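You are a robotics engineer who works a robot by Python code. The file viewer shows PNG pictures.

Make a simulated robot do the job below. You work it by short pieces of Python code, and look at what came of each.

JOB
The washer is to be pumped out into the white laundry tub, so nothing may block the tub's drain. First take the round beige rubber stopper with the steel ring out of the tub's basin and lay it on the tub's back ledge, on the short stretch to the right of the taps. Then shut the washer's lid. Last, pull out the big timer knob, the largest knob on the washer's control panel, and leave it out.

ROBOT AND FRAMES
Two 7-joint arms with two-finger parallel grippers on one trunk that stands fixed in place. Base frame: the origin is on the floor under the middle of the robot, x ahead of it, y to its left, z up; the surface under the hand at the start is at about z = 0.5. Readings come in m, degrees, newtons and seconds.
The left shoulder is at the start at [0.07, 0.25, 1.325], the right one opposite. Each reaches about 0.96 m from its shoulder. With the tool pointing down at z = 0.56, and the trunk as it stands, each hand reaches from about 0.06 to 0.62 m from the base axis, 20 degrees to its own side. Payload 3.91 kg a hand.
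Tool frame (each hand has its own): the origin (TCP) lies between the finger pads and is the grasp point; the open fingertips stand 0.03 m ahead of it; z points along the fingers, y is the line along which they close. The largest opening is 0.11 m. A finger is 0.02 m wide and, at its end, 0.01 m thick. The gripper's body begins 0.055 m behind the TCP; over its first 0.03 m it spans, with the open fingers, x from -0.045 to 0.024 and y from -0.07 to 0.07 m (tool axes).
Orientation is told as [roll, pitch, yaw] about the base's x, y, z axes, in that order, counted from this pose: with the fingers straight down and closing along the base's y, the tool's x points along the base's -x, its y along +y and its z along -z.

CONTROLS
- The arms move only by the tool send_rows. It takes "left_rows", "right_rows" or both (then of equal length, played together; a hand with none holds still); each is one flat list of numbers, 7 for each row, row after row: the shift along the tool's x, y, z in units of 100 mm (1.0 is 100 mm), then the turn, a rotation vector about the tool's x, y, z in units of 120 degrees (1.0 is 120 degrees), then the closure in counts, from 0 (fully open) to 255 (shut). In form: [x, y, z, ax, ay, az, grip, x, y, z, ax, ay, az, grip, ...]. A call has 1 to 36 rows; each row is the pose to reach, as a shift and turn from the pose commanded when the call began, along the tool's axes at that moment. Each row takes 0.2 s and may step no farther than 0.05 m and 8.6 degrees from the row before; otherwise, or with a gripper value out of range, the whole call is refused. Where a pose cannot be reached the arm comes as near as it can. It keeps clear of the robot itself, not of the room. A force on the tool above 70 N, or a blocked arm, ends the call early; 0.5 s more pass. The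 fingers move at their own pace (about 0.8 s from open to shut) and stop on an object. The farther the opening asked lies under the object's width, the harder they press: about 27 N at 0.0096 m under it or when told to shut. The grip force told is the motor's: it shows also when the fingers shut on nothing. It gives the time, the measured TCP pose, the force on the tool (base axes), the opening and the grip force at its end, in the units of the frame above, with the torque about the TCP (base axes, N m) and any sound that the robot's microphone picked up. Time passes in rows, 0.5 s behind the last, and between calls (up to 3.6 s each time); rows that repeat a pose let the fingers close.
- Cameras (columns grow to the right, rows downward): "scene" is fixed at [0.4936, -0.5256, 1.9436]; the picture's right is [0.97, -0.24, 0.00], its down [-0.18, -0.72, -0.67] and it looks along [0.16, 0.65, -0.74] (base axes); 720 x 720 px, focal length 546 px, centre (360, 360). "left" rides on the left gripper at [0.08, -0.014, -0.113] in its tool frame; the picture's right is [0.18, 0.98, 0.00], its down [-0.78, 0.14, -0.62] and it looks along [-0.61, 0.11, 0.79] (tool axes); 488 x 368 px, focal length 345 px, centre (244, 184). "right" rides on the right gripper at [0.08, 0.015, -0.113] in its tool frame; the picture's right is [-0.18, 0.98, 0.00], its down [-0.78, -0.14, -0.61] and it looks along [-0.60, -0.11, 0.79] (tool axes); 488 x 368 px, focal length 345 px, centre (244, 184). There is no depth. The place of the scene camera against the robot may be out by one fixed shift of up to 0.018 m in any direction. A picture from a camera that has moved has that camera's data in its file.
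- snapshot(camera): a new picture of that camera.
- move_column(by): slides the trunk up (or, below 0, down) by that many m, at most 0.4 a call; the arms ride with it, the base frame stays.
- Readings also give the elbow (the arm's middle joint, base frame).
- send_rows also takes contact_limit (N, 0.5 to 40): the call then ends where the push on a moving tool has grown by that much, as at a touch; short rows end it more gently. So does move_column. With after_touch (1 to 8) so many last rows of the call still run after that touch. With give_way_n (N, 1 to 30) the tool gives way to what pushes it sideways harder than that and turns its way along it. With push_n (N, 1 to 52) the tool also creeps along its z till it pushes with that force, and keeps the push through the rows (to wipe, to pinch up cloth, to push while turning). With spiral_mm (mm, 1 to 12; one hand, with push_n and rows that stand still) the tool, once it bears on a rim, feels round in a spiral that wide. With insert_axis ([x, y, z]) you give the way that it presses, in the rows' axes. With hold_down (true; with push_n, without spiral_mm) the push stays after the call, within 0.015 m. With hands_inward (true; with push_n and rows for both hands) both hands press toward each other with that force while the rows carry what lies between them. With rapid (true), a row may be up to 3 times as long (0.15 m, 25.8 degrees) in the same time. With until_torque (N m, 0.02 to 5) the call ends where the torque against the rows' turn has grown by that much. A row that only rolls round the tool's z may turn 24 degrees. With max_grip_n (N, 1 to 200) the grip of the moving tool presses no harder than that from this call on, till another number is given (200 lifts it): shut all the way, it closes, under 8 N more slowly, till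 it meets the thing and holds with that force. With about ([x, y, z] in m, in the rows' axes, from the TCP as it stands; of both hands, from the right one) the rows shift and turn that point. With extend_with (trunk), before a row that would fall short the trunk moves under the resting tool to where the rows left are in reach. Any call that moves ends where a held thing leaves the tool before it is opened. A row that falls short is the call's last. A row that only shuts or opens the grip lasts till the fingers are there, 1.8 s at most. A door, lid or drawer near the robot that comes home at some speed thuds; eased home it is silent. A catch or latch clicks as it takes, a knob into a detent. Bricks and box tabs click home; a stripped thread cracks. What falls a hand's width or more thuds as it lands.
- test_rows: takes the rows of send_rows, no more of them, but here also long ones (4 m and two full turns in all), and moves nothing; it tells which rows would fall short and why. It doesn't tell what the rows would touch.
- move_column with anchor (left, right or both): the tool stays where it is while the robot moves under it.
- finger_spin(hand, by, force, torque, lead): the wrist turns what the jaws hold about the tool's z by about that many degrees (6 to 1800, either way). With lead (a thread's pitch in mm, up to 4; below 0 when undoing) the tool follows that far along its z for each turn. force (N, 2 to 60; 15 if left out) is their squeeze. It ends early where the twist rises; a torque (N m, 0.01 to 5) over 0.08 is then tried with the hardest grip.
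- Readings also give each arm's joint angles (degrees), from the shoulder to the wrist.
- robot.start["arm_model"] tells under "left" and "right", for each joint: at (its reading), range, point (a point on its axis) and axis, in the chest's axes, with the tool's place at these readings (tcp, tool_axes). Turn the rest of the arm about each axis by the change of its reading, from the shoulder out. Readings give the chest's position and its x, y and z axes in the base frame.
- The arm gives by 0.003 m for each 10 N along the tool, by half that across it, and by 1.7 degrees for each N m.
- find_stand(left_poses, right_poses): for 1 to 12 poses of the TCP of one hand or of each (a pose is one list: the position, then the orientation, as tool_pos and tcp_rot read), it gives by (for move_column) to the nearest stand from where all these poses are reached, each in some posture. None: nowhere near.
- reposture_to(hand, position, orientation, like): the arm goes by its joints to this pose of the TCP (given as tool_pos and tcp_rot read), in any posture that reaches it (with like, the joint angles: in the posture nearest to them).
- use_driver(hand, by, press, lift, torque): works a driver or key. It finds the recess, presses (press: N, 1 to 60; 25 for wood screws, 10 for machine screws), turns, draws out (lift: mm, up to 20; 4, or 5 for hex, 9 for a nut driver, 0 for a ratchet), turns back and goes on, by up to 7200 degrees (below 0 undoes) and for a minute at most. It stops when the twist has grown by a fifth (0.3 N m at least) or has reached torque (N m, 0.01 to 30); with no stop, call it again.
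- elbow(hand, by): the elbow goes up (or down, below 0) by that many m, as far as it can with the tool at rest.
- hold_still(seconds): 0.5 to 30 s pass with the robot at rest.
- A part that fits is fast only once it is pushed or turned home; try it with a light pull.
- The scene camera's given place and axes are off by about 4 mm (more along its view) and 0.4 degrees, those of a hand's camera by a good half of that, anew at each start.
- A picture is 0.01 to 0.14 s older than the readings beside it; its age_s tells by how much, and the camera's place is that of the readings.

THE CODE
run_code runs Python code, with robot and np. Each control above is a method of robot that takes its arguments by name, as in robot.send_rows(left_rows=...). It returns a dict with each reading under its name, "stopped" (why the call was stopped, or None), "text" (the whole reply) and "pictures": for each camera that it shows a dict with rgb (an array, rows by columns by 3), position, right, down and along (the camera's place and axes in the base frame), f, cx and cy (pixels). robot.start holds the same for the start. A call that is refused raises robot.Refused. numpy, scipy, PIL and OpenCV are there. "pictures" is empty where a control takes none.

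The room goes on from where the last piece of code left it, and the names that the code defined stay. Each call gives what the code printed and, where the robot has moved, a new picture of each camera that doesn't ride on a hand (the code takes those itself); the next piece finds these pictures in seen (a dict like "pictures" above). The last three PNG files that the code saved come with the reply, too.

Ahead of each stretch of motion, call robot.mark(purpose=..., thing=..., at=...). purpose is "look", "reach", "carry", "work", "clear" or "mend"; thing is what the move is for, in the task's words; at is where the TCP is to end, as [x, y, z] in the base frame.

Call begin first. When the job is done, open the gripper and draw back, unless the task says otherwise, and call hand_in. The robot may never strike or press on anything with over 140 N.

Request:
begin()

```text
The code runs in /workdir/runs/start0.
clock: 0.0
left_tool_pos: [0.3997, 0.5256, 1.4732]
left_tcp_rot: [0.0, 0.0, 0.1]
left_contact_force: [-0.2, -0.2, -0.4]
left_moment: [0.0, 0.0, 0.02]
left_grip_width: 0.11
left_grip_force: 0.0
left_joint angles: [10.9, 124.9, 10.1, 96.3, 128.0, -105.1, 11.4]
left_elbow: [0.0478, 0.5768, 1.5572]
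right_tool_pos: [0.3425, 0.062, 1.561]
right_tcp_rot: [0.1, 0.0, 0.1]
right_contact_force: [0.4, -0.2, -0.2]
right_moment: [0.01, 0.03, -0.01]
right_grip_width: 0.1103
right_grip_force: 0.0
right_joint angles: [128.9, 5.3, -64.8, 86.0, -48.9, 115.1, -80.7]
right_elbow: [0.3792, -0.2708, 1.5819]
trunk travel left (down, up): [-0.76, 0.18]
chest position: [0.0028, 0.0026, 1.3247]
chest axes: [[1.0, -0.0002, -0.0026], [0.0002, 1.0, -0.0019], [0.0026, 0.0019, 1.0]]
at 0 s; pictures: scene
```

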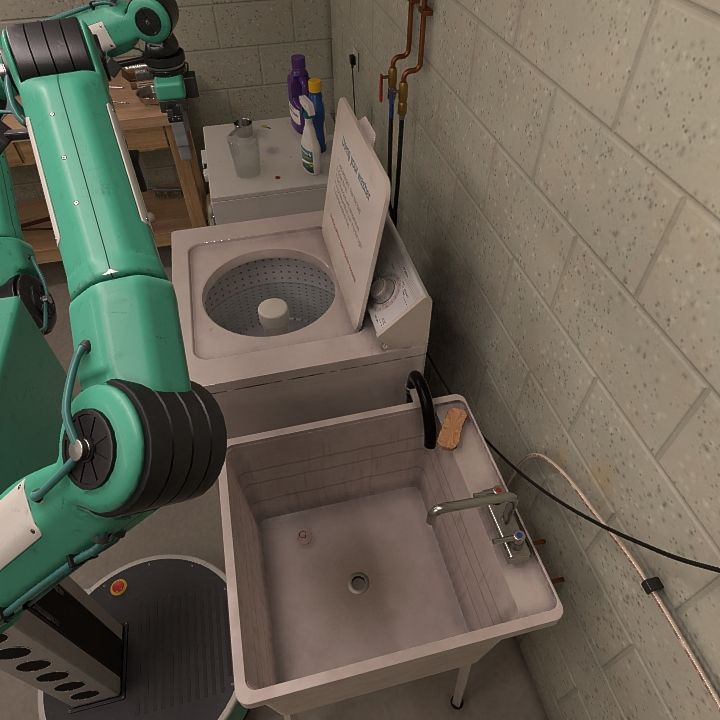

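```python
import json
from PIL import Image
print(robot.start.keys())
print(robot.start['arm_model'])
print({k:v for k,v in robot.start['pictures']['scene'].items() if k!='rgb'})
S0=robot.snapshot(camera='scene')['pictures']['scene']
L0=robot.snapshot(camera='left')['pictures']['left']
R0=robot.snapshot(camera='right')['pictures']['right']
Image.fromarray(S0['rgb']).resize((1440,1440),Image.LANCZOS).save('s0.png')
Image.fromarray(L0['rgb']).resize((976,736),Image.LANCZOS).save('l0.png')
Image.fromarray(R0['rgb']).resize((976,736),Image.LANCZOS).save('r0.png')
for p in (L0,R0): print({k:v for k,v in p.items() if k!='rgb'})
print([m for m in dir(robot) if not m.startswith('_')])
```

```text
dict_keys(['stopped', 'text', 'clock', 'left_tool_pos', 'left_tcp_rot', 'left_contact_force', 'left_moment', 'left_grip_width', 'left_grip_force', 'left_joint angles', 'left_elbow', 'right_tool_pos', 'right_tcp_rot', 'right_contact_force', 'right_moment', 'right_grip_width', 'right_grip_force', 'right_joint angles', 'right_elbow', 'trunk travel left (down, up)', 'chest position', 'chest axes', 'pictures', 'arm_model'])
{'left': {'at': [10.94, 124.95, 10.06, 96.3, 127.98, -105.15, 11.38], 'range': [[-66.0, 170.0], [-23.0, 147.0], [-147.0, 147.0], [2.0, 144.0], [-164.0, 164.0], [-115.0, 115.0], [-172.0, 172.0]], 'point': [[0.0666, 0.1719, 0.0008], [0.0666, 0.2475, 0.001], [0.0534, 0.3457, 0.0686], [0.0413, 0.5729, 0.233], [0.1531, 0.5665, 0.2764], [0.3909, 0.5187, 0.3433], [0.3912, 0.5189, 0.2883]], 'axis': [[0.0, -1.0, -0.0019], [0.9813, -0.0004, 0.1922], [0.1101, -0.8186, -0.5637], [0.3266, 0.5654, -0.7574], [-0.9452, 0.1898, -0.2658], [-0.1958, -0.9806, -0.004], [-0.0054, -0.003, 1.0]], 'slides': [False, False, False, False, False, False, False], 'tcp': [0.3919, 0.5193, 0.1533], 'tool_axes':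 [[-1.0, -0.0014, -0.0054], [-0.0014, 1.0, 0.003], [0.0054, 0.003, -1.0]]}, 'right': {'at': [128.85, 5.29, -64.85, 85.96, -48.92, 115.1, -80.71], 'range': [[-66.0, 170.0], [-23.0, 147.0], [-147.0, 147.0], [2.0, 144.0], [-164.0, 164.0], [-115.0, 115.0], [-172.0, 172.0]], 'point': [[0.0666, -0.1769, 0.0002], [0.0666, -0.2525, 0.0], [0.1595, -0.2637, 0.0752], [0.3721, -0.2719, 0.2583], [0.3703, -0.1694, 0.3209], [0.3332, 0.055, 0.4285], [0.3334, 0.0552, 0.3735]], 'axis': [[0.0, -1.0, -0.0019], [0.6293, 0.0015, -0.7771], [0.7738, -0.0934, 0.6265], [-0.6001, -0.4245, 0.678], [-0.1476, 0.8918, 0.4277], [-0.987, -0.1609, -0.0051], [0.0044, 0.0047, -1.0]], 'slides': [False, False, False, False, False, False, False], 'tcp': [0.334, 0.0559, 0.2385], 'tool_axes': [[-1.0, 0.0006, -0.0044], [0.0006, 1.0, 0.0047], [0.0044, 0.0047, -1.0]]}}
{'position': array([ 0.4936, -0.5256,  1.9436]), 'right': array([ 0.9713, -0.2377,  0.    ]), 'down': array([-0.1771, -0.7234, -0.6673]), 'along': array([ 0.1586,  0.6482, -0.7448]), 'f': 545.7, 'cx': 360.0, 'cy': 360.0, 'age_s': 0.044}
{'position': array([0.3193, 0.5103, 1.5856]), 'right': array([-0.1793,  0.9838, -0.001 ]), 'down': array([0.7758, 0.1421, 0.6148]), 'along': array([ 0.605 ,  0.1094, -0.7887]), 'f': 345.0, 'cx': 244.0, 'cy': 184.0, 'age_s': 0.053}
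{'position': array([0.2628, 0.0749, 1.6734]), 'right': array([1.778e-01, 9.841e-01, 7.000e-04]), 'down': array([ 0.7761, -0.1406,  0.6146]), 'along': array([ 0.605 , -0.1086, -0.7888]), 'f': 345.0, 'cx': 244.0, 'cy': 184.0, 'age_s': 0.047}
['Refused', 'start']
at 0 s; pictures: s0.png, l0.png, r0.png
```

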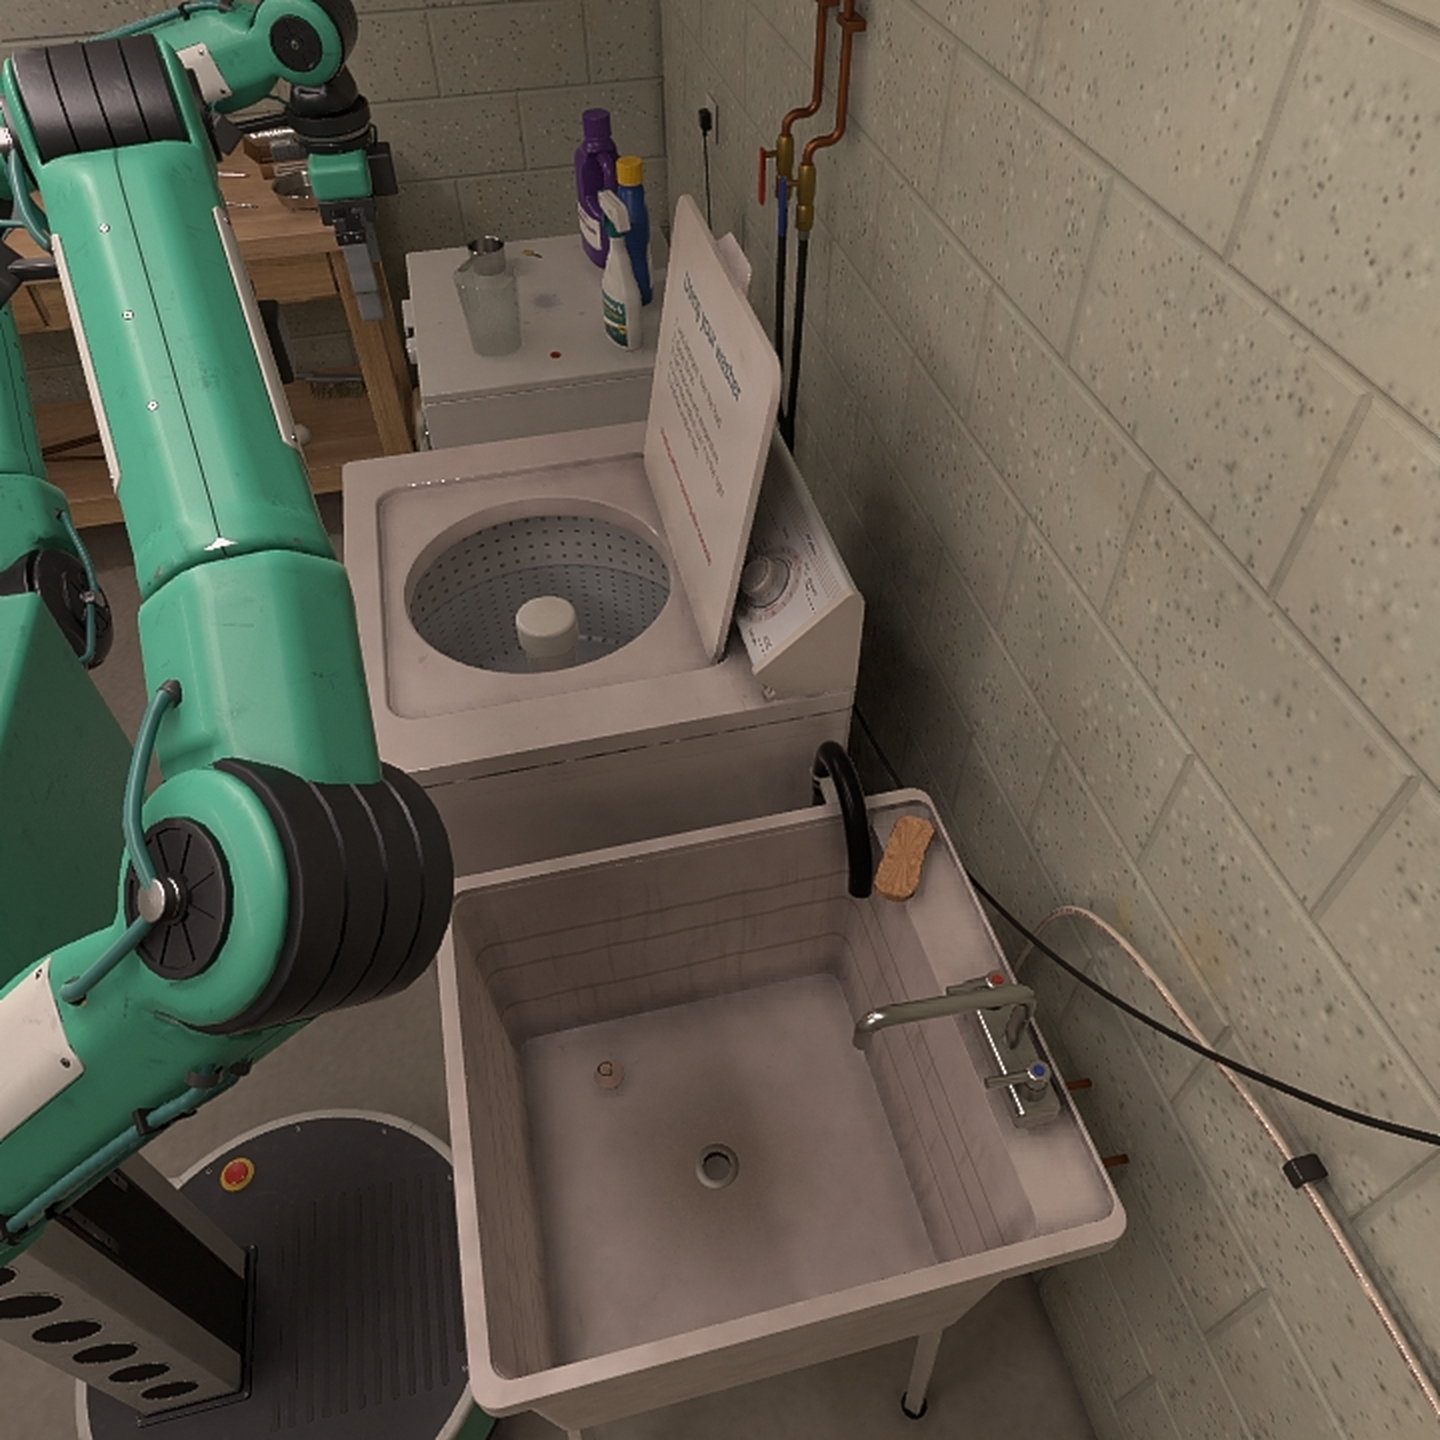

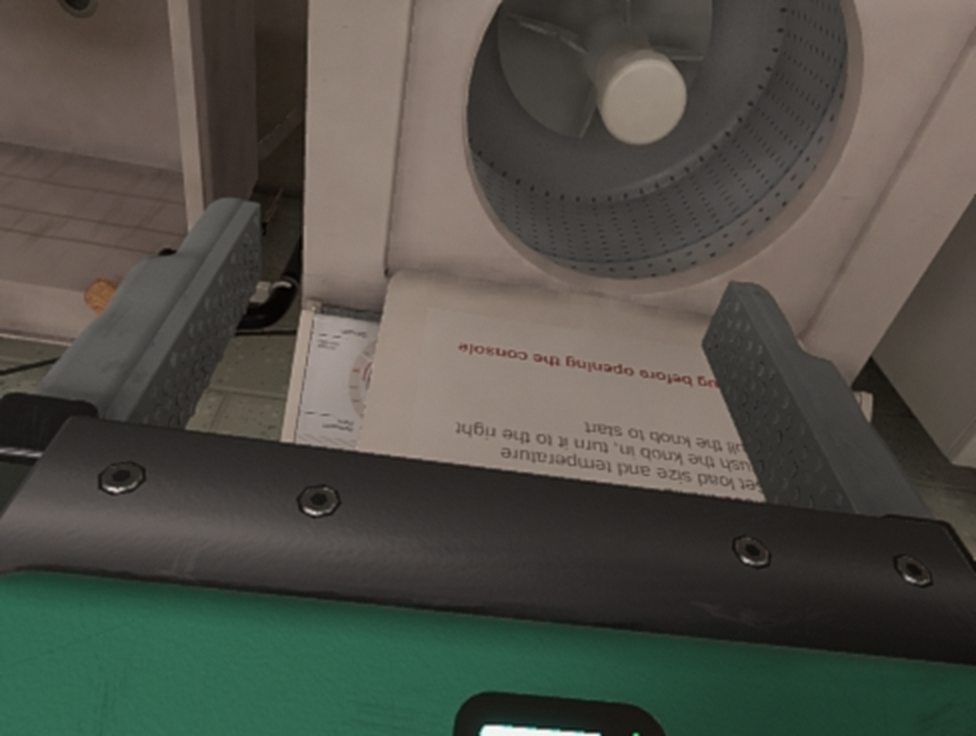

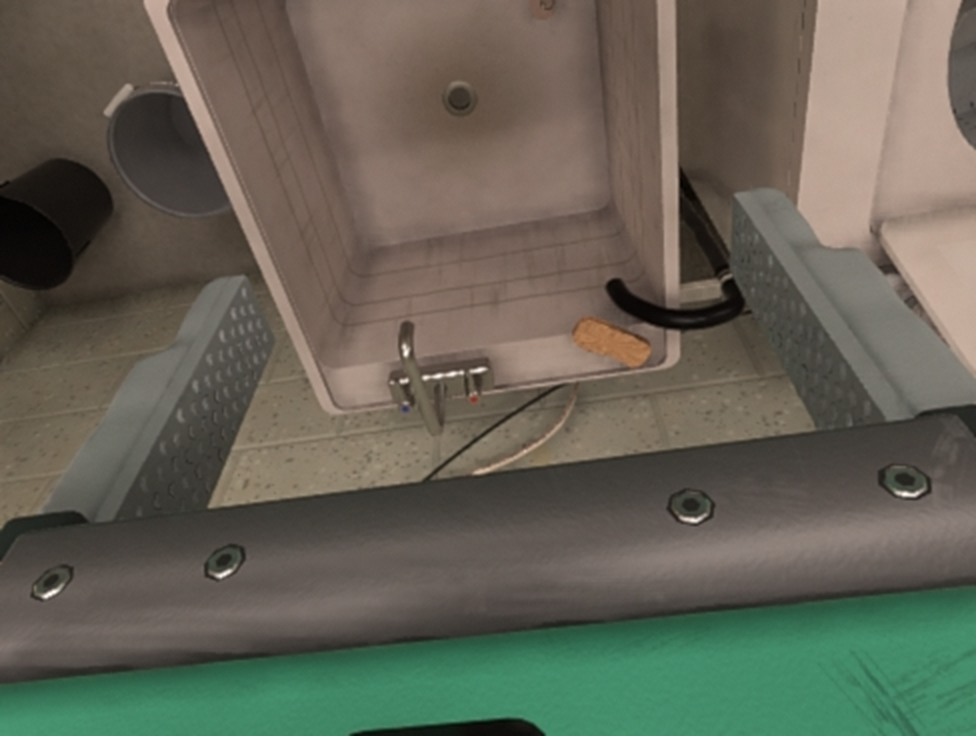

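```python
from scipy.spatial.transform import Rotation as Rot
import cv2
from PIL import ImageDraw
def ray(p,u,v):
    d=p['along']+p['right']*(u-p['cx'])/p['f']+p['down']*(v-p['cy'])/p['f']
    return np.array(p['position']),d/np.linalg.norm(d)
def onz(p,u,v,z):
    o,d=ray(p,u,v); return o+d*(z-o[2])/d[2]
def proj(p,X):
    d=np.array(X)-p['position']; z=d@p['along']
    return np.array([p['cx']+p['f']*(d@p['right'])/z,p['cy']+p['f']*(d@p['down'])/z])
def tri(*obs):
    A=np.zeros((3,3));b=np.zeros(3);rs=[]
    for p,u,v in obs:
        o,d=ray(p,u,v);M=np.eye(3)-np.outer(d,d);A+=M;b+=M@o;rs.append((o,M))
    X=np.linalg.solve(A,b)
    return X.round(4),[round(float(np.linalg.norm(M@(X-o))),4) for o,M in rs]
def crop(p,u0,v0,u1,v1,s,name,grid=None):
    im=Image.fromarray(p['rgb']).crop((u0,v0,u1,v1)).resize(((u1-u0)*s,(v1-v0)*s),Image.BICUBIC)
    if grid:
        dr=ImageDraw.Draw(im)
        for u in range((u0//grid+1)*grid,u1,grid):
            dr.line([((u-u0)*s,0),((u-u0)*s,8)],fill=(255,255,0)); dr.text(((u-u0)*s+2,8),str(u),fill=(255,255,0))
        for v in range((v0//grid+1)*grid,v1,grid):
            dr.line([(0,(v-v0)*s),(8,(v-v0)*s)],fill=(255,255,0)); dr.text((10,(v-v0)*s-4),str(v),fill=(255,255,0))
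    im.save(name)
np.set_printoptions(precision=4,suppress=True)
print('drain',tri((S0,358.5,583),(R0,229.5,49)))
print('stopper',tri((S0,304.5,538),(R0,272,3)))
print('tub back right corner',tri((S0,563,612),(R0,164,207)))
print('tub back left corner',tri((S0,463,395),(R0,339,182)))
print('red',tri((S0,498.5,490),(R0,237,199.5)))
print('blue',tri((S0,520,535.5),(R0,202.5,204.5)))
print('sponge',tri((S0,452.5,428),(R0,306,171)))
print('spout',tri((S0,431,522),(R0,203,162)))
print('hose end',tri((S0,430,447),(R0,307,142)))
print('lid hinge right',tri((S0,358,331),(R0,440,114),(L0,194,138)))
print('agitator',tri((S0,273,309),(L0,322,50)))
crop(S0,270,500,390,610,9,'a.png',10)
crop(S0,300,80,450,370,5,'b.png',10)
crop(S0,440,460,590,650,7,'c.png',10)
```

```text
drain (array([ 0.6044, -0.0298,  0.5039]), [0.0082, 0.0082])
stopper (array([0.4916, 0.1247, 0.5033]), [0.0057, 0.0057])
tub back right corner (array([ 0.9365, -0.2979,  0.8639]), [0.0067, 0.0067])
tub back left corner (array([0.9522, 0.2499, 0.8398]), [0.0054, 0.0054])
red (array([ 0.9012, -0.0571,  0.9166]), [0.0052, 0.0052])
blue (array([ 0.9015, -0.1595,  0.918 ]), [0.0056, 0.0056])
sponge (array([0.8858, 0.1528, 0.8503]), [0.0063, 0.0063])
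spout (array([ 0.7304, -0.1095,  0.9594]), [0.0065, 0.0065])
hose end (array([0.8449, 0.1713, 0.756 ]), [0.0051, 0.0051])
lid hinge right (array([0.7273, 0.473 , 0.9114]), [0.0055, 0.0065, 0.0031])
agitator (array([0.5224, 0.72  , 0.813 ]), [0.0053, 0.0053])
at 0 s; pictures: a.png, b.png, c.png
```

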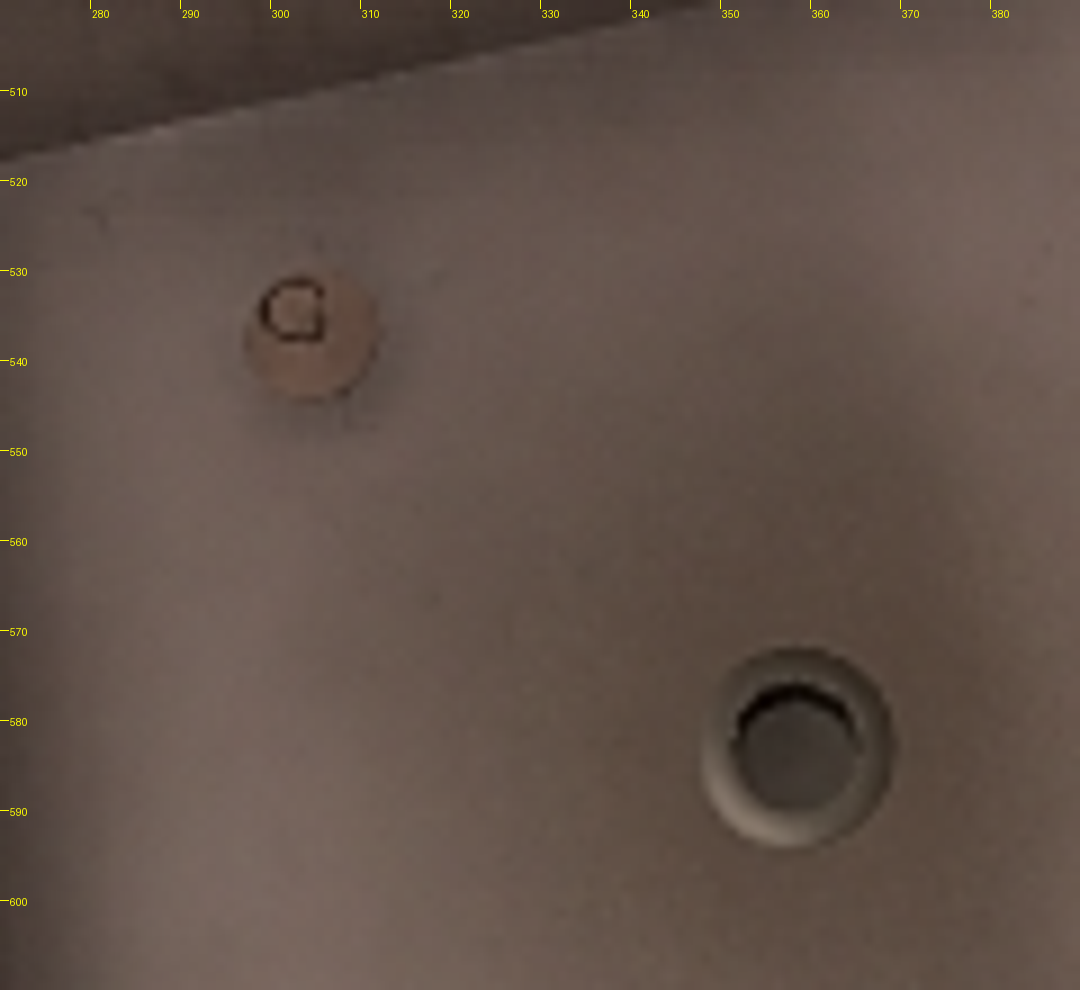

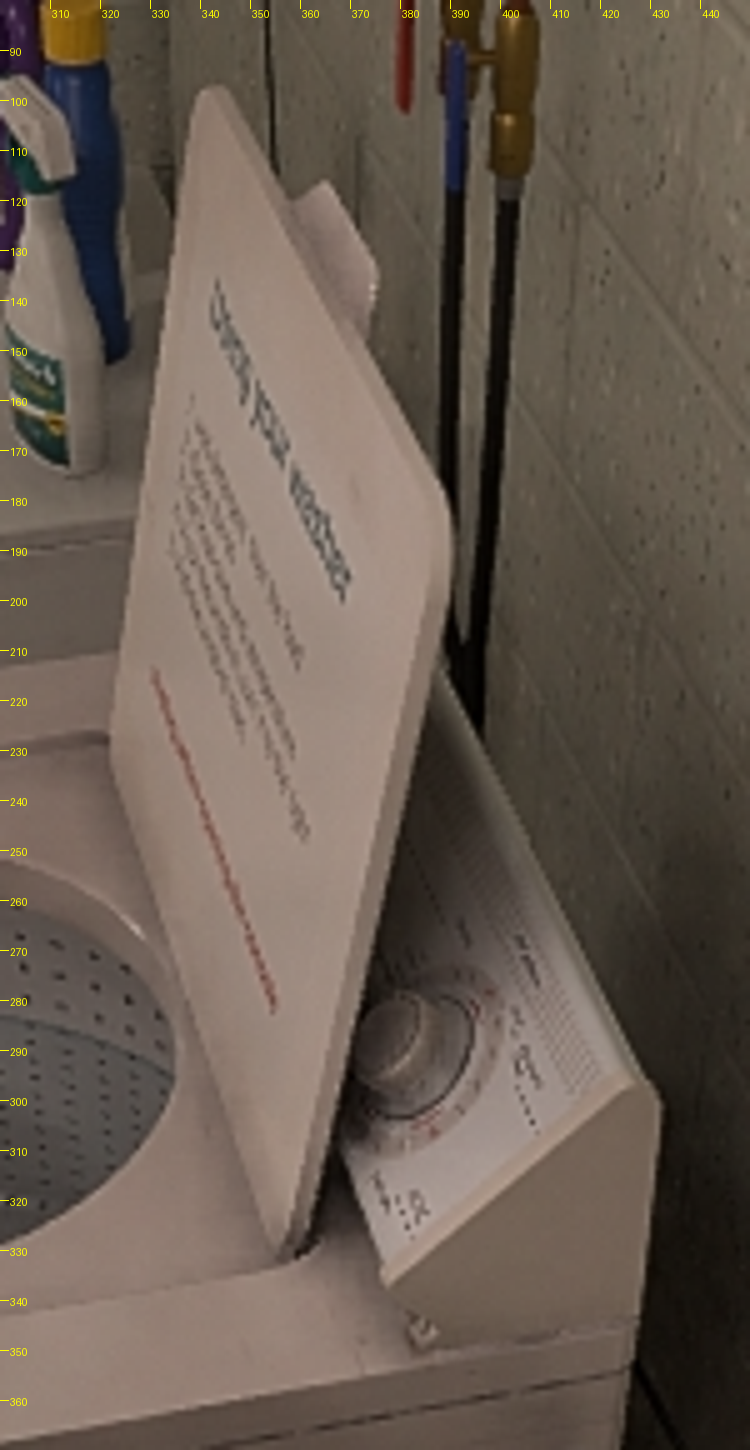

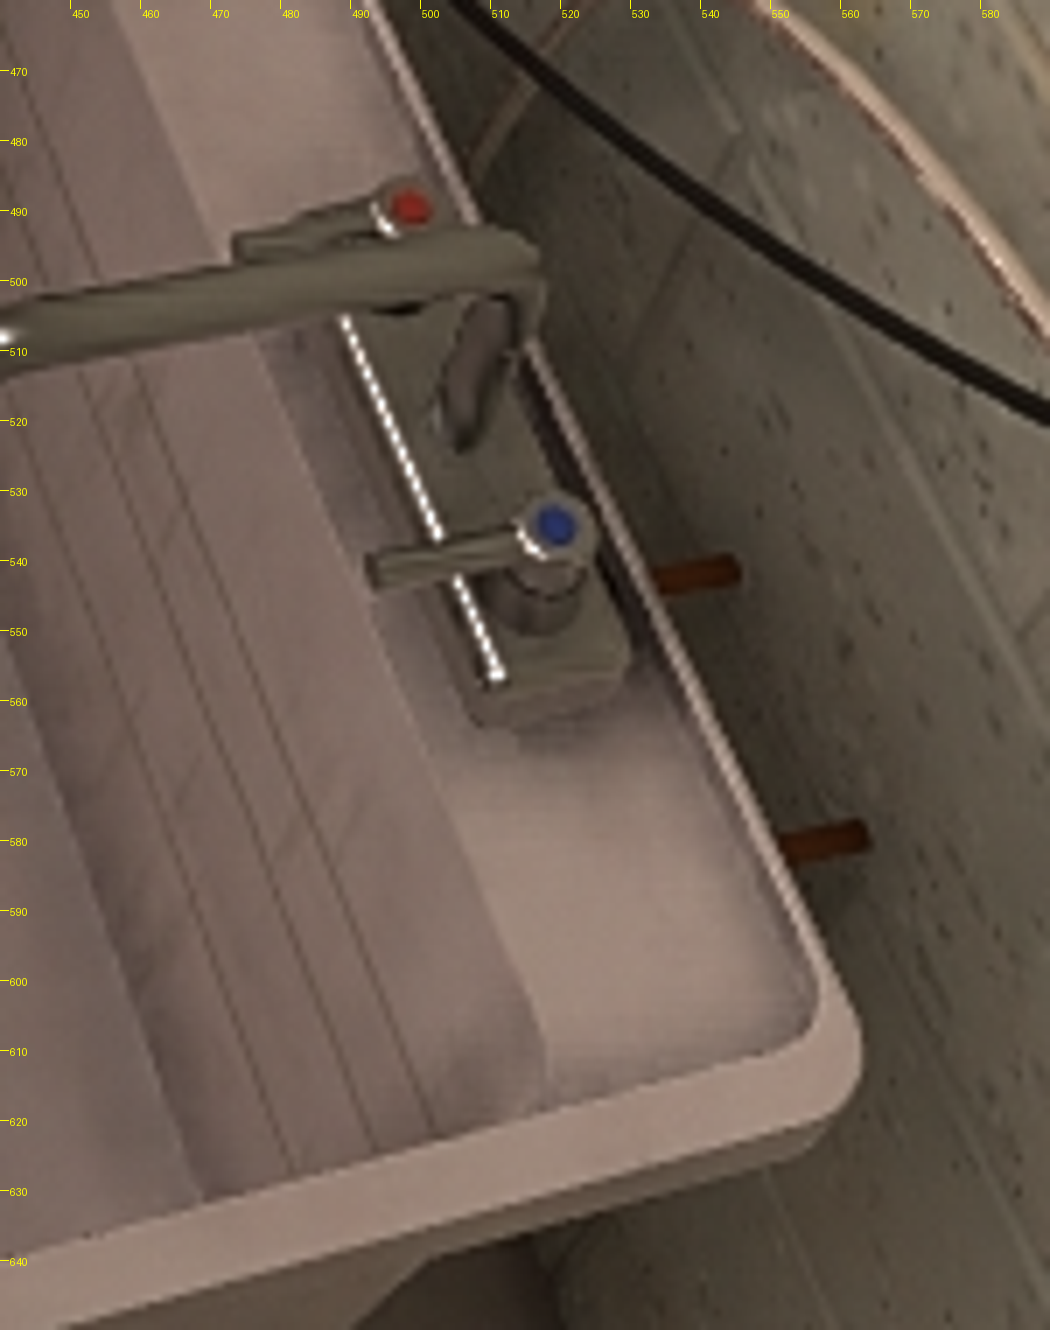

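```python
for n,(u,v) in dict(frontright_out=(236,707),frontleft=(222,442),backleft=(463,395),backright=(563,612),in_fr=(246,690),in_br=(556,607)).items():
    print(n,onz(S0,u,v,0.855))
for n,(u,v) in dict(fl=(262,520),bl=(419,487),br=(468,631)).items():
    print('floor',n,onz(S0,u,v,0.5))
for n,(u,v) in dict(ledgefront=(505,575),ledgefront2=(517,605),ledgeback=(540,570),ledgeback2=(553,603),tapbase=(509,564),tapbase2=(529,557)).items():
    print(n,onz(S0,u,v,0.84))
for n,(u,v) in dict(wfl=(171,232),wbr=(427,345),wbl=(322,211),well_fl=(190,247),well_fr=(196,358)).items():
    print(n,onz(S0,u,v,0.915))
crop(R0,150,150,260,230,9,'a.png',10)
crop(R0,200,0,310,80,9,'b.png',10)
for poses in ([[0.49,0.12,0.53,0,0,0]],[[0.89,-0.25,0.87,0,0,0]],[[0.89,-0.25,0.87,0,-20,0]],[[0.89,-0.25,0.87,0,-30,0]],[[0.49,0.12,0.53,0,0,0],[0.89,-0.25,0.87,0,0,0]],[[0.49,0.12,0.53,0,-20,0],[0.89,-0.25,0.87,0,-20,0]]):
    try: print(poses,robot.find_stand(right_poses=poses)['text'])
    except Exception as e: print(e)
```

```text
frontright_out [ 0.3309 -0.3001  0.855 ]
frontleft [0.3472 0.2468 0.855 ]
backleft [0.9505 0.2442 0.855 ]
backright [ 0.9466 -0.2922  0.855 ]
in_fr [ 0.3501 -0.2787  0.855 ]
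in_br [ 0.9379 -0.2808  0.855 ]
floor fl [0.3896 0.2093 0.5   ]
floor bl [0.8503 0.2028 0.5   ]
floor br [ 0.8462 -0.2011  0.5   ]
ledgefront [ 0.8735 -0.197   0.84  ]
ledgefront2 [ 0.8725 -0.2561  0.84  ]
ledgeback [ 0.9463 -0.2045  0.84  ]
ledgeback2 [ 0.9419 -0.2693  0.84  ]
tapbase [ 0.8905 -0.1783  0.84  ]
tapbase2 [ 0.9364 -0.1747  0.84  ]
wfl [0.2553 1.0484 0.915 ]
wbr [0.8939 0.379  0.915 ]
wbl [0.7483 1.0509 0.915 ]
well_fl [0.3116 0.9531 0.915 ]
well_fr [0.3098 0.4752 0.915 ]
[[0.49, 0.12, 0.53, 0, 0, 0]] by: -0.4
[[0.89, -0.25, 0.87, 0, 0, 0]] by: None
[[0.89, -0.25, 0.87, 0, -20, 0]] by: None
[[0.89, -0.25, 0.87, 0, -30, 0]] by: -0.2
[[0.49, 0.12, 0.53, 0, 0, 0], [0.89, -0.25, 0.87, 0, 0, 0]] by: None
[[0.49, 0.12, 0.53, 0, -20, 0], [0.89, -0.25, 0.87, 0, -20, 0]] by: None
at 0 s; pictures: scene, a.png, b.png
```

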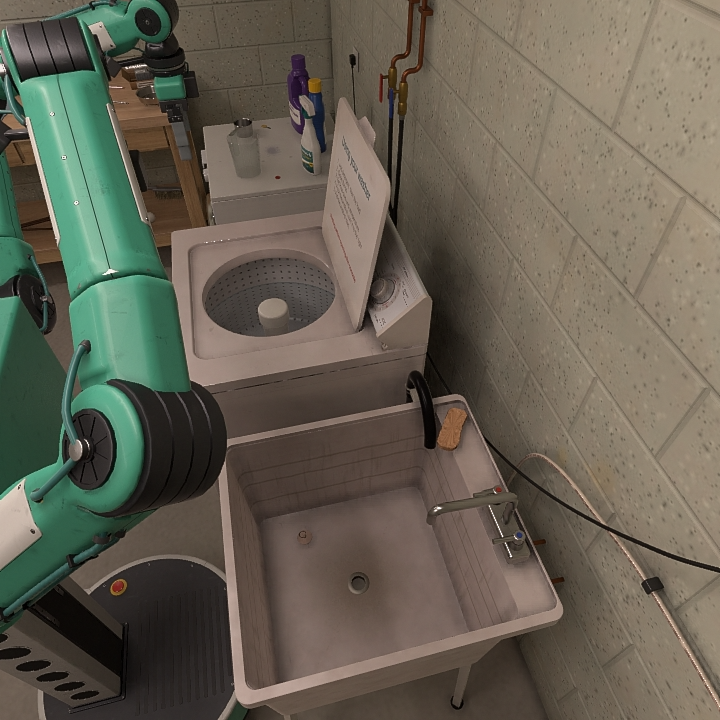

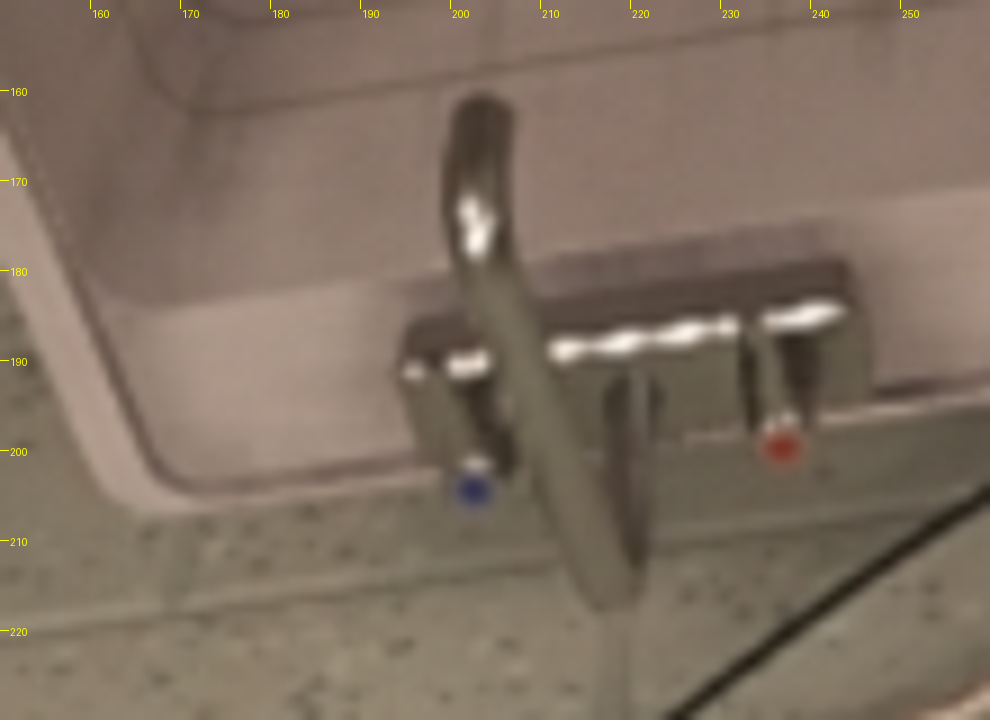

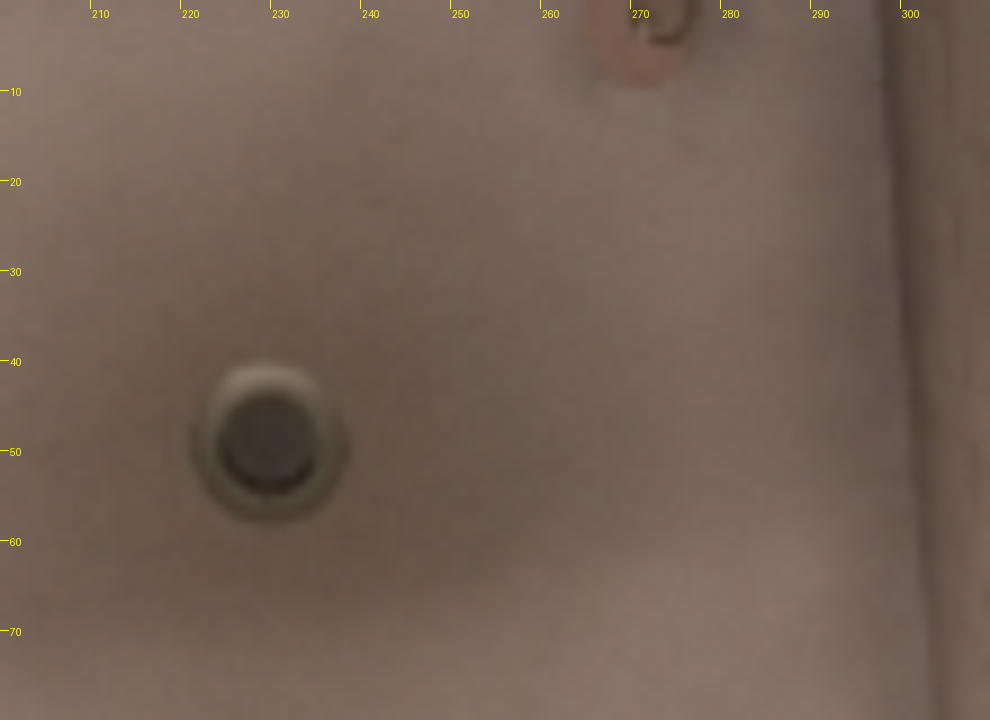

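```python
from scipy.optimize import least_squares
from scipy.spatial.transform import Slerp
AM=robot.start['arm_model']
R00=np.diag([-1.,1,-1])
def rpy2R(r): return Rot.from_euler('xyz',r,degrees=True).as_matrix()@R00
def R2rpy(R): return Rot.from_matrix(R@R00.T).as_euler('xyz',degrees=True)
def fk(side,q,chest,cax=None):
    m=AM[side];R=np.eye(3);t=np.zeros(3);pts=[]
    for i in range(7):
        p=np.array(m['point'][i]);a=np.array(m['axis'][i]);a=a/np.linalg.norm(a)
        pts.append(R@p+t)
        Ri=Rot.from_rotvec(a*np.radians(q[i]-m['at'][i])).as_matrix()
        t=R@(p-Ri@p)+t;R=R@Ri
    tcp=R@np.array(m['tcp'])+t;Rt=R@np.array(m['tool_axes']).T
    C=np.array(robot.start['chest axes']).T if cax is None else np.array(cax).T
    return C@tcp+chest,C@Rt,np.array([C@p+chest for p in pts])
ch0=np.array(robot.start['chest position'])
for s in ('left','right'):
    p,R,pts=fk(s,robot.start[s+'_joint angles'],ch0);print(p,R2rpy(R),pts)
def ik(side,P,R,q0,chest,w=0.002,elbow=None):
    rg=np.array(AM[side]['range'])
    q0=np.clip(q0,rg[:,0]+.01,rg[:,1]-.01)
    def f(q):
        p,Rt,pts=fk(side,q,chest)
        r=[(p-P)*10,Rot.from_matrix(Rt@R.T).as_rotvec()*3,w*np.radians(q-q0)]
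        if elbow is not None: r.append((pts[3]-elbow)*0.1)
        return np.concatenate(r)
    s=least_squares(f,q0,bounds=(rg[:,0],rg[:,1]))
    p,Rt,pts=fk(side,s.x,chest)
    return s.x,np.linalg.norm(p-P),np.degrees(np.linalg.norm(Rot.from_matrix(Rt@R.T).as_rotvec())),pts
def rows_for(P0,Rc,poses,grips):
    out=[]
    for (P,R),g in zip(poses,grips):
        out+=list(Rc.T@(np.array(P)-P0)/0.1)+list(np.degrees(Rot.from_matrix(Rc.T@R).as_rotvec())/120)+[float(g)]
    return [float(x) for x in out]
st=robot.start
P0=np.array(st['right_tool_pos']);Rc=rpy2R(st['right_tcp_rot'])
r=robot.test_rows(right_rows=rows_for(P0,Rc,[([0.49,0.08,1.2],rpy2R([0,-15,35])),([0.49,0.11,0.83],rpy2R([0,-30,70]))],[0,0]))
print(r)
```

```text
[0.3955 0.522  1.4757] [-0.0106 -0.1984  0.0517] [[0.0694 0.1745 1.325 ]
 [0.0695 0.2501 1.3251]
 [0.0565 0.3485 1.3924]
 [0.045  0.5761 1.5563]
 [0.1569 0.5698 1.5994]
 [0.3949 0.522  1.6657]
 [0.3951 0.522  1.6107]]
[0.3369 0.0588 1.5626] [ 0.1786 -0.1568  0.0031] [[ 0.0694 -0.1743  1.3251]
 [ 0.0693 -0.2499  1.325 ]
 [ 0.1624 -0.261   1.4001]
 [ 0.3753 -0.269   1.5828]
 [ 0.3735 -0.1664  1.6453]
 [ 0.3364  0.0582  1.7526]
 [ 0.3365  0.0583  1.6976]]
{'stopped': None, 'text': 'every row is in reach', 'every row is in reach': '', 'pictures': {}}
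at 0 s; pictures: scene
```

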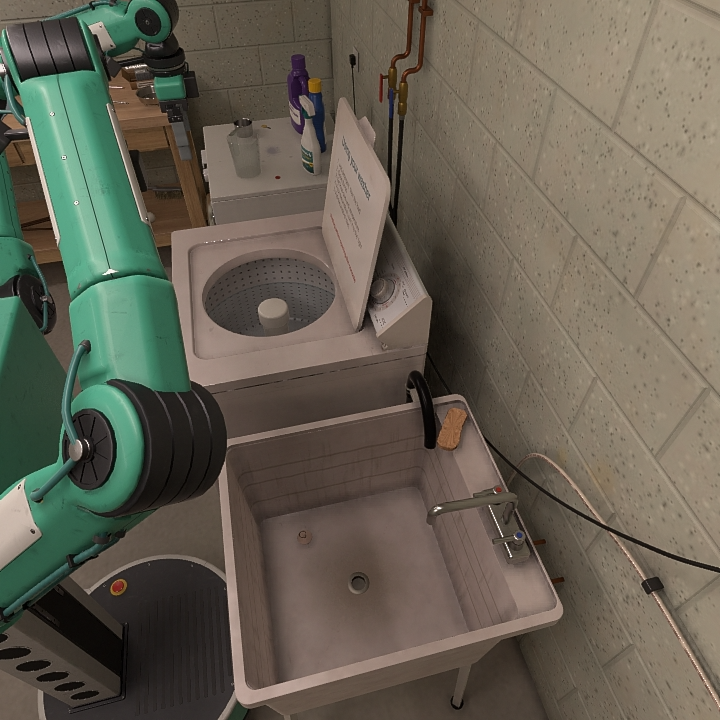

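```python
def tcp_for(pt,rpy,ahead=0.02):
    return np.array(pt)-rpy2R(rpy)[:,2]*ahead
for pit in (-28,-32,-36):
  for yaw in (70,):
    a=list(tcp_for([0.49,0.125,0.512],[0,pit,yaw]))+[0,pit,yaw]
    b=list(tcp_for([0.897,-0.235,0.852],[0,pit,22]))+[0,pit,22]
    print(pit,yaw,robot.find_stand(right_poses=[a])['text'],robot.find_stand(right_poses=[b])['text'],robot.find_stand(right_poses=[a,b])['text'])
def interp(keys,n):
    out=[]
    for (Pa,Ra),(Pb,Rb) in zip(keys[:-1],keys[1:]):
        sl=Slerp([0,1],Rot.from_matrix([Ra,Rb]))
        for i in range(1,n+1):
            out.append((np.array(Pa)+(np.array(Pb)-np.array(Pa))*i/n,sl(i/n).as_matrix()))
    return out
for dz in (-0.25,):
    ch=ch0+[0,0,dz];q=np.array(st['right_joint angles'])
    keys=[(P0+[0,0,dz],Rc),([0.49,0.07,0.9],rpy2R([0,-20,45])),(tcp_for([0.49,0.125,0.512],[0,-34,70]),rpy2R([0,-34,70])),([0.55,-0.05,0.85],rpy2R([0,-34,45])),([0.7,-0.26,0.93],rpy2R([0,-34,25])),(tcp_for([0.897,-0.235,0.852],[0,-34,22]),rpy2R([0,-34,22]))]
    for P,R in interp(keys,4):
        q,e,er,pts=ik('right',P,R,q,ch)
        print(P.round(2),q.round(0),round(e,4),pts[3].round(2),pts[5].round(2))
```

```text
-28 70 by: -0.3 by: None by: None
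-32 70 by: -0.3 by: -0.2 by: -0.3
-36 70 by: -0.3 by: -0.3 by: -0.3
[0.38 0.06 1.21] [118.   8. -68.  99. -62. 107. -91.] 0.0 [ 0.42 -0.29  1.27] [0.36 0.06 1.4 ]
[0.42 0.07 1.11] [ 109.   11.  -74.  108.  -75.   98. -103.] 0.0 [ 0.44 -0.31  1.21] [0.39 0.05 1.29]
[0.45 0.07 1.  ] [ 100.   14.  -82.  112.  -90.   88. -115.] 0.0 [ 0.46 -0.33  1.14] [0.41 0.04 1.19]
[0.49 0.07 0.9 ] [  91.   17.  -91.  112. -105.   77. -128.] 0.0 [ 0.46 -0.35  1.08] [0.44 0.02 1.08]
[0.49 0.08 0.81] [  83.   17.  -97.  111. -117.   67. -132.] 0.0 [ 0.45 -0.35  1.02] [0.44 0.02 0.98]
[0.49 0.09 0.71] [  75.   16. -103.  105. -127.   56. -137.] 0.0 [ 0.44 -0.34  0.97] [0.44 0.02 0.88]
[0.49 0.1  0.62] [  67.   14. -108.   96. -134.   44. -144.] 0.0 [ 0.43 -0.33  0.91] [0.45 0.02 0.79]
[0.49 0.11 0.53] [  60.   11. -112.   83. -137.   30. -151.] 0.0 [ 0.41 -0.3   0.87] [0.45 0.01 0.69]
[0.5  0.07 0.61] [  65.   19. -108.   96. -138.   39. -145.] 0.0 [ 0.42 -0.36  0.91] [ 0.46 -0.02  0.77]
[0.52 0.03 0.69] [  72.   26. -104.  107. -135.   46. -140.] 0.0 [ 0.42 -0.41  0.96] [ 0.46 -0.06  0.85]
[ 0.53 -0.01  0.77] [  79.   33. -101.  114. -128.   51. -138.] 0.0 [ 0.41 -0.45  1.  ] [ 0.47 -0.09  0.93]
[ 0.55 -0.05  0.85] [  86.   39.  -97.  118. -120.   57. -137.] 0.0 [ 0.39 -0.48  1.05] [ 0.47 -0.13  1.01]
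[ 0.59 -0.1   0.87] [  88.   44.  -96.  115. -114.   56. -141.] 0.0 [ 0.37 -0.51  1.06] [ 0.51 -0.17  1.03]
[ 0.62 -0.16  0.89] [  90.   48.  -94.  111. -110.   56. -146.] 0.0 [ 0.35 -0.53  1.07] [ 0.54 -0.22  1.05]
[ 0.66 -0.21  0.91] [  92.   51.  -93.  105. -105.   57. -151.] 0.0 [ 0.34 -0.55  1.08] [ 0.57 -0.26  1.07]
[ 0.7  -0.26  0.93] [  93.   52.  -92.   98. -101.   58. -156.] 0.0 [ 0.33 -0.55  1.09] [ 0.6  -0.3   1.09]
[ 0.75 -0.25  0.91] [  91.   47.  -92.   88. -100.   56. -160.] 0.0 [ 0.36 -0.53  1.08] [ 0.65 -0.3   1.07]
[ 0.79 -0.25  0.9 ] [  89.   41.  -92.   77.  -99.   55. -164.] 0.0 [ 0.39 -0.49  1.07] [ 0.7  -0.29  1.06]
[ 0.84 -0.24  0.88] [  88.   34.  -91.   64.  -96.   53. -171.] 0.0 [ 0.41 -0.46  1.06] [ 0.74 -0.29  1.04]
[ 0.89 -0.24  0.87] [  90.   27.  -99.   53.  -90.   48. -172.] 0.0097 [ 0.44 -0.41  1.07] [ 0.77 -0.27  1.02]
at 0 s; pictures: scene
```

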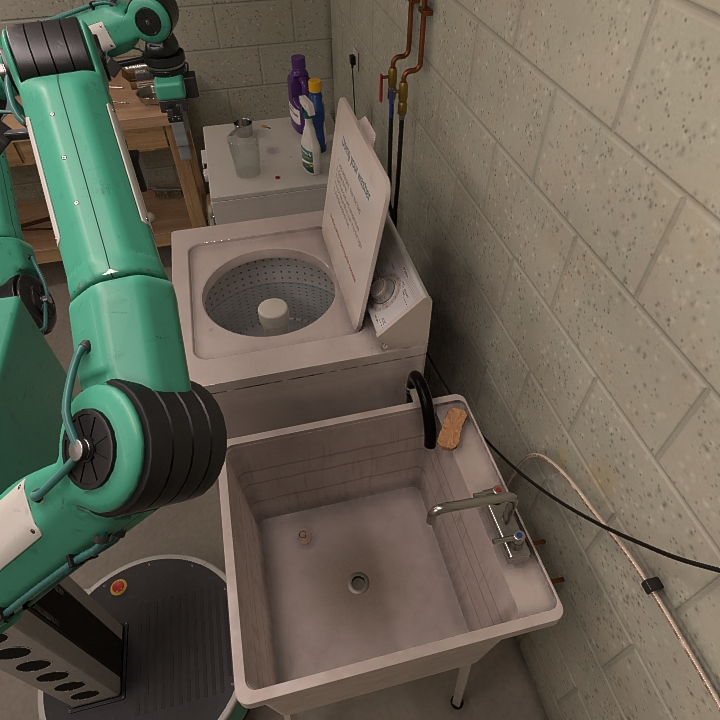

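```python
print('wall',onz(S0,520,640,0),onz(S0,560,718,0))
# gripper bar in tool frame
Rc=rpy2R(st['right_tcp_rot'])
for u,v in [(8,265),(485,207),(0,262),(40,257),(460,205),(125,140),(108,139),(368,98),(388,95),(137,172),(368,132)]:
    o,d=ray(R0,u,v);o=Rc.T@(o-P0);d=Rc.T@d
    print((u,v),o+d*(-0.055-o[2])/d[2],o+d*(0.03-o[2])/d[2])
dz=-0.27
ch=ch0+[0,0,dz]
pick=(tcp_for([0.49,0.125,0.512],[0,34,-108]),rpy2R([0,34,-108]))
q,e,er,pts=ik('right',*pick,np.array([70,0,-140,80,-137,30,20.]),ch,elbow=np.array([0.46,-0.15,1.03]))
print(q,e,pts[3]);qp=q.copy()
keys=[pick,([0.50,0.07,0.72],rpy2R([0,34,-108])),([0.50,0.07,0.92],rpy2R([0,34,-108]))]
for P,R in interp(keys,4):
    q,e,er,pts=ik('right',P,R,q,ch)
    print(P.round(2),q.round(0),round(e,4),pts[3].round(2),pts[5].round(2))
qpre=q.copy()
print('joint path')
for s in np.linspace(0,1,6):
    p,R,pts=fk('right',np.array(st['right_joint angles'])*(1-s)+s*qpre,ch);print(p,R2rpy(R).round(0),pts[3])
q=qp
keys=[pick,([0.55,-0.05,0.85],rpy2R([0,34,-130])),([0.7,-0.26,0.93],rpy2R([0,34,-155])),(tcp_for([0.897,-0.235,0.852],[0,34,-155]),rpy2R([0,34,-155]))]
for P,R in interp(keys,4):
    q,e,er,pts=ik('right',P,R,q,ch)
    print(P.round(2),q.round(0),round(e,4),pts[3].round(2),pts[5].round(2))
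for pit in (32,34,36,38):
  for x in (0.89,0.90,0.91):
    print(pit,x,robot.find_stand(right_poses=[list(tcp_for([x,-0.235,0.852],[0,pit,-155]))+[0,pit,-155]])['text'])
```

```text
wall [ 1.1238 -0.155   0.    ] [ 1.1484 -0.3834  0.    ]
(8, 265) [ 0.0205 -0.0596 -0.055 ] [-0.0673 -0.1675  0.03  ]
(485, 207) [ 0.0197  0.0567 -0.055 ] [-0.0691  0.1211  0.03  ]
(0, 262) [ 0.0219 -0.0609 -0.055 ] [-0.0637 -0.1708  0.03  ]
(40, 257) [ 0.0219 -0.0498 -0.055 ] [-0.0638 -0.1431  0.03  ]
(460, 205) [ 0.0213  0.0511 -0.055 ] [-0.0651  0.1072  0.03  ]
(125, 140) [ 0.0503 -0.0154 -0.055 ] [ 0.0067 -0.0578  0.03  ]
(108, 139) [ 0.0511 -0.0185 -0.055 ] [ 0.0087 -0.0655  0.03  ]
(368, 98) [ 0.0507  0.0301 -0.055 ] [0.0078 0.0552 0.03  ]
(388, 95) [ 0.0506  0.0336 -0.055 ] [0.0076 0.0637 0.03  ]
(137, 172) [ 0.0427 -0.0159 -0.055 ] [-0.0121 -0.0591  0.03  ]
(368, 132) [ 0.0437  0.0304 -0.055 ] [-0.0095  0.0558  0.03  ]
[  81.6278   -3.9296 -142.9894   85.2048 -164.       14.9138   86.9042] 1.0122322396500549e-05 [ 0.461  -0.2106  0.9813]
[0.49 0.1  0.58] [  88.   -2. -143.   92. -162.   15.   88.] 0.0 [ 0.47 -0.22  1.03] [0.46 0.   0.73]
[0.49 0.09 0.62] [  95.   -1. -143.   98. -160.   15.   88.] 0.0 [ 0.47 -0.23  1.08] [ 0.46 -0.01  0.78]
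[0.5  0.08 0.67] [ 103.    0. -143.  103. -157.   13.   89.] 0.0 [ 0.46 -0.24  1.13] [ 0.46 -0.02  0.83]
[0.5  0.07 0.72] [ 110.    1. -143.  108. -155.   11.   90.] 0.0 [ 0.45 -0.25  1.18] [ 0.47 -0.03  0.88]
[0.5  0.07 0.77] [ 118.    1. -143.  111. -152.    7.   92.] 0.0 [ 0.43 -0.24  1.23] [ 0.47 -0.03  0.93]
[0.5  0.07 0.82] [ 126.   -0. -144.  113. -149.    3.   95.] 0.0 [ 0.4  -0.24  1.28] [ 0.47 -0.03  0.98]
[0.5  0.07 0.87] [ 135.   -1. -145.  114. -147.   -3.   98.] 0.0 [ 0.37 -0.23  1.32] [ 0.47 -0.03  1.03]
[0.5  0.07 0.92] [ 143.   -3. -146.  114. -146.  -10.  101.] 0.0 [ 0.32 -0.22  1.36] [ 0.47 -0.03  1.08]
joint path
[0.3369 0.0588 1.2926] [ 0. -0.  0.] [ 0.3753 -0.269   1.3128]
[0.4177 0.1383 1.2132] [ 21.  -8. -44.] [ 0.3664 -0.2562  1.3236]
[0.496  0.1797 1.1524] [ 43.   5. -69.] [ 0.3571 -0.245   1.3335]
[0.538  0.1919 1.091 ] [ 50.  25. -73.] [ 0.3472 -0.2353  1.3432]
[0.5368 0.1627 1.0089] [ 35.  40. -81.] [ 0.3363 -0.2272  1.3527]
[0.5  0.07 0.92] [   0.   34. -108.] [ 0.3244 -0.2202  1.3625]
[0.5  0.07 0.61] [  93.    2. -142.   98. -160.   19.   90.] 0.0 [ 0.47 -0.25  1.06] [ 0.46 -0.02  0.77]
[0.52 0.03 0.69] [ 104.    7. -143.  108. -155.   19.   92.] 0.0 [ 0.46 -0.29  1.14] [ 0.47 -0.06  0.85]
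[ 0.53 -0.01  0.77] [ 118.   11. -146.  114. -149.   16.   94.] 0.0 [ 0.43 -0.31  1.22] [ 0.47 -0.1   0.93]
[ 0.55 -0.05  0.85] [ 129.   16. -147.  118. -121.   13.   73.] 0.0 [ 0.38 -0.35  1.29] [ 0.48 -0.13  1.01]
[ 0.59 -0.1   0.87] [ 130.   24. -147.  115. -100.   16.   50.] 0.0 [ 0.36 -0.4   1.28] [ 0.51 -0.18  1.03]
[ 0.62 -0.16  0.89] [ 130.   31. -146.  111.  -87.   21.   36.] 0.0 [ 0.35 -0.45  1.27] [ 0.54 -0.22  1.05]
[ 0.66 -0.21  0.91] [ 130.   36. -144.  105.  -80.   26.   27.] 0.0 [ 0.33 -0.48  1.25] [ 0.57 -0.26  1.07]
[ 0.7  -0.26  0.93] [ 129.   39. -143.   98.  -74.   31.   22.] 0.0 [ 0.33 -0.49  1.24] [ 0.6  -0.3   1.09]
[ 0.75 -0.25  0.91] [ 122.   36. -139.   88.  -70.   32.   15.] 0.0 [ 0.36 -0.48  1.22] [ 0.65 -0.3   1.07]
[ 0.79 -0.25  0.9 ] [ 115.   33. -134.   77.  -66.   34.    8.] 0.0 [ 0.39 -0.45  1.19] [ 0.7  -0.29  1.06]
[ 0.84 -0.24  0.88] [ 107.   28. -129.   64.  -61.   37.    0.] 0.0 [ 0.42 -0.42  1.15] [ 0.74 -0.29  1.04]
[ 0.89 -0.24  0.87] [ 100.   22. -124.   47.  -57.   42.   -9.] 0.0 [ 0.44 -0.38  1.11] [ 0.79 -0.28  1.03]
32 0.89 by: -0.2
32 0.9 by: -0.3
32 0.91 by: None
34 0.89 by: -0.3
34 0.9 by: -0.3
34 0.91 by: None
36 0.89 by: -0.3
36 0.9 by: -0.3
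36 0.91 by: -0.3
38 0.89 by: -0.3
38 0.9 by: -0.3
38 0.91 by: -0.3
at 0 s; pictures: scene
```

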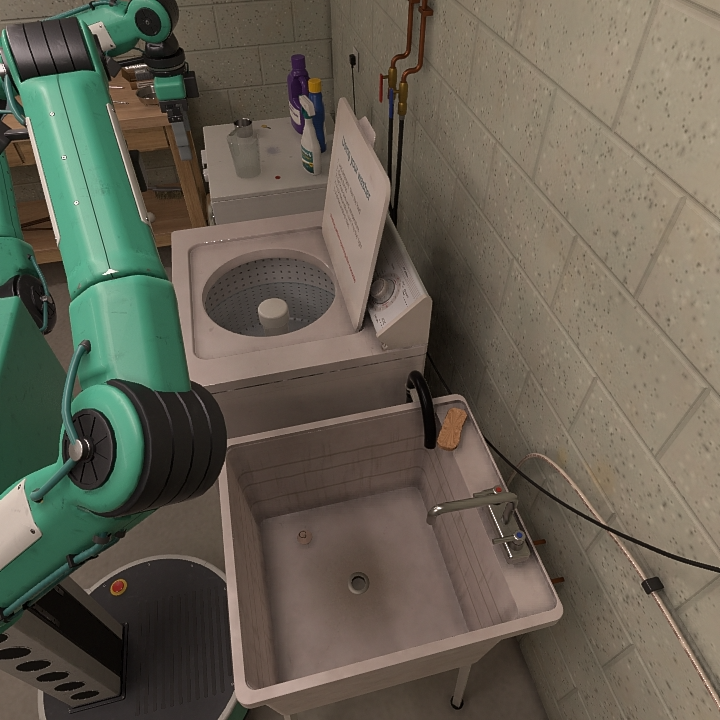

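```python
robot.mark(purpose='reach',thing='rubber stopper',at=[0.487,0.113,0.53])
r=robot.move_column(by=-0.23);print(r['text']);last=r
L1=robot.snapshot(camera='left')['pictures']['left']
R1=robot.snapshot(camera='right')['pictures']['right']
crop(L1,0,0,488,368,3,'a.png',20);crop(R1,0,0,488,368,3,'b.png',20)
```

```text
clock: 3.4
left_tool_pos: [0.3989, 0.5237, 1.245]
left_tcp_rot: [-0.1, 0.0, 0.1]
left_contact_force: [0.4, 0.8, -0.5]
left_moment: [-0.03, -0.01, 0.05]
left_grip_width: 0.11
left_grip_force: 0.2
left_joint angles: [10.8, 125.0, 10.1, 96.2, 128.1, -105.2, 11.3]
left_elbow: [0.0494, 0.5775, 1.3248]
right_tool_pos: [0.3418, 0.06, 1.3313]
right_tcp_rot: [0.0, 0.1, 0.1]
right_contact_force: [0.5, 0.5, -0.1]
right_moment: [-0.01, 0.01, -0.01]
right_grip_width: 0.1103
right_grip_force: 0.1
right_joint angles: [129.0, 5.3, -65.0, 85.8, -48.8, 115.1, -80.9]
right_elbow: [0.3764, -0.2675, 1.3553]
trunk travel left (down, up): [-0.53, 0.41]
chest position: [0.0023, 0.0027, 1.0947]
chest axes: [[1.0, 0.0, -0.0024], [0.0, 1.0, -0.0019], [0.0024, 0.0019, 1.0]]
at 3 s; pictures: scene, a.png, b.png
```

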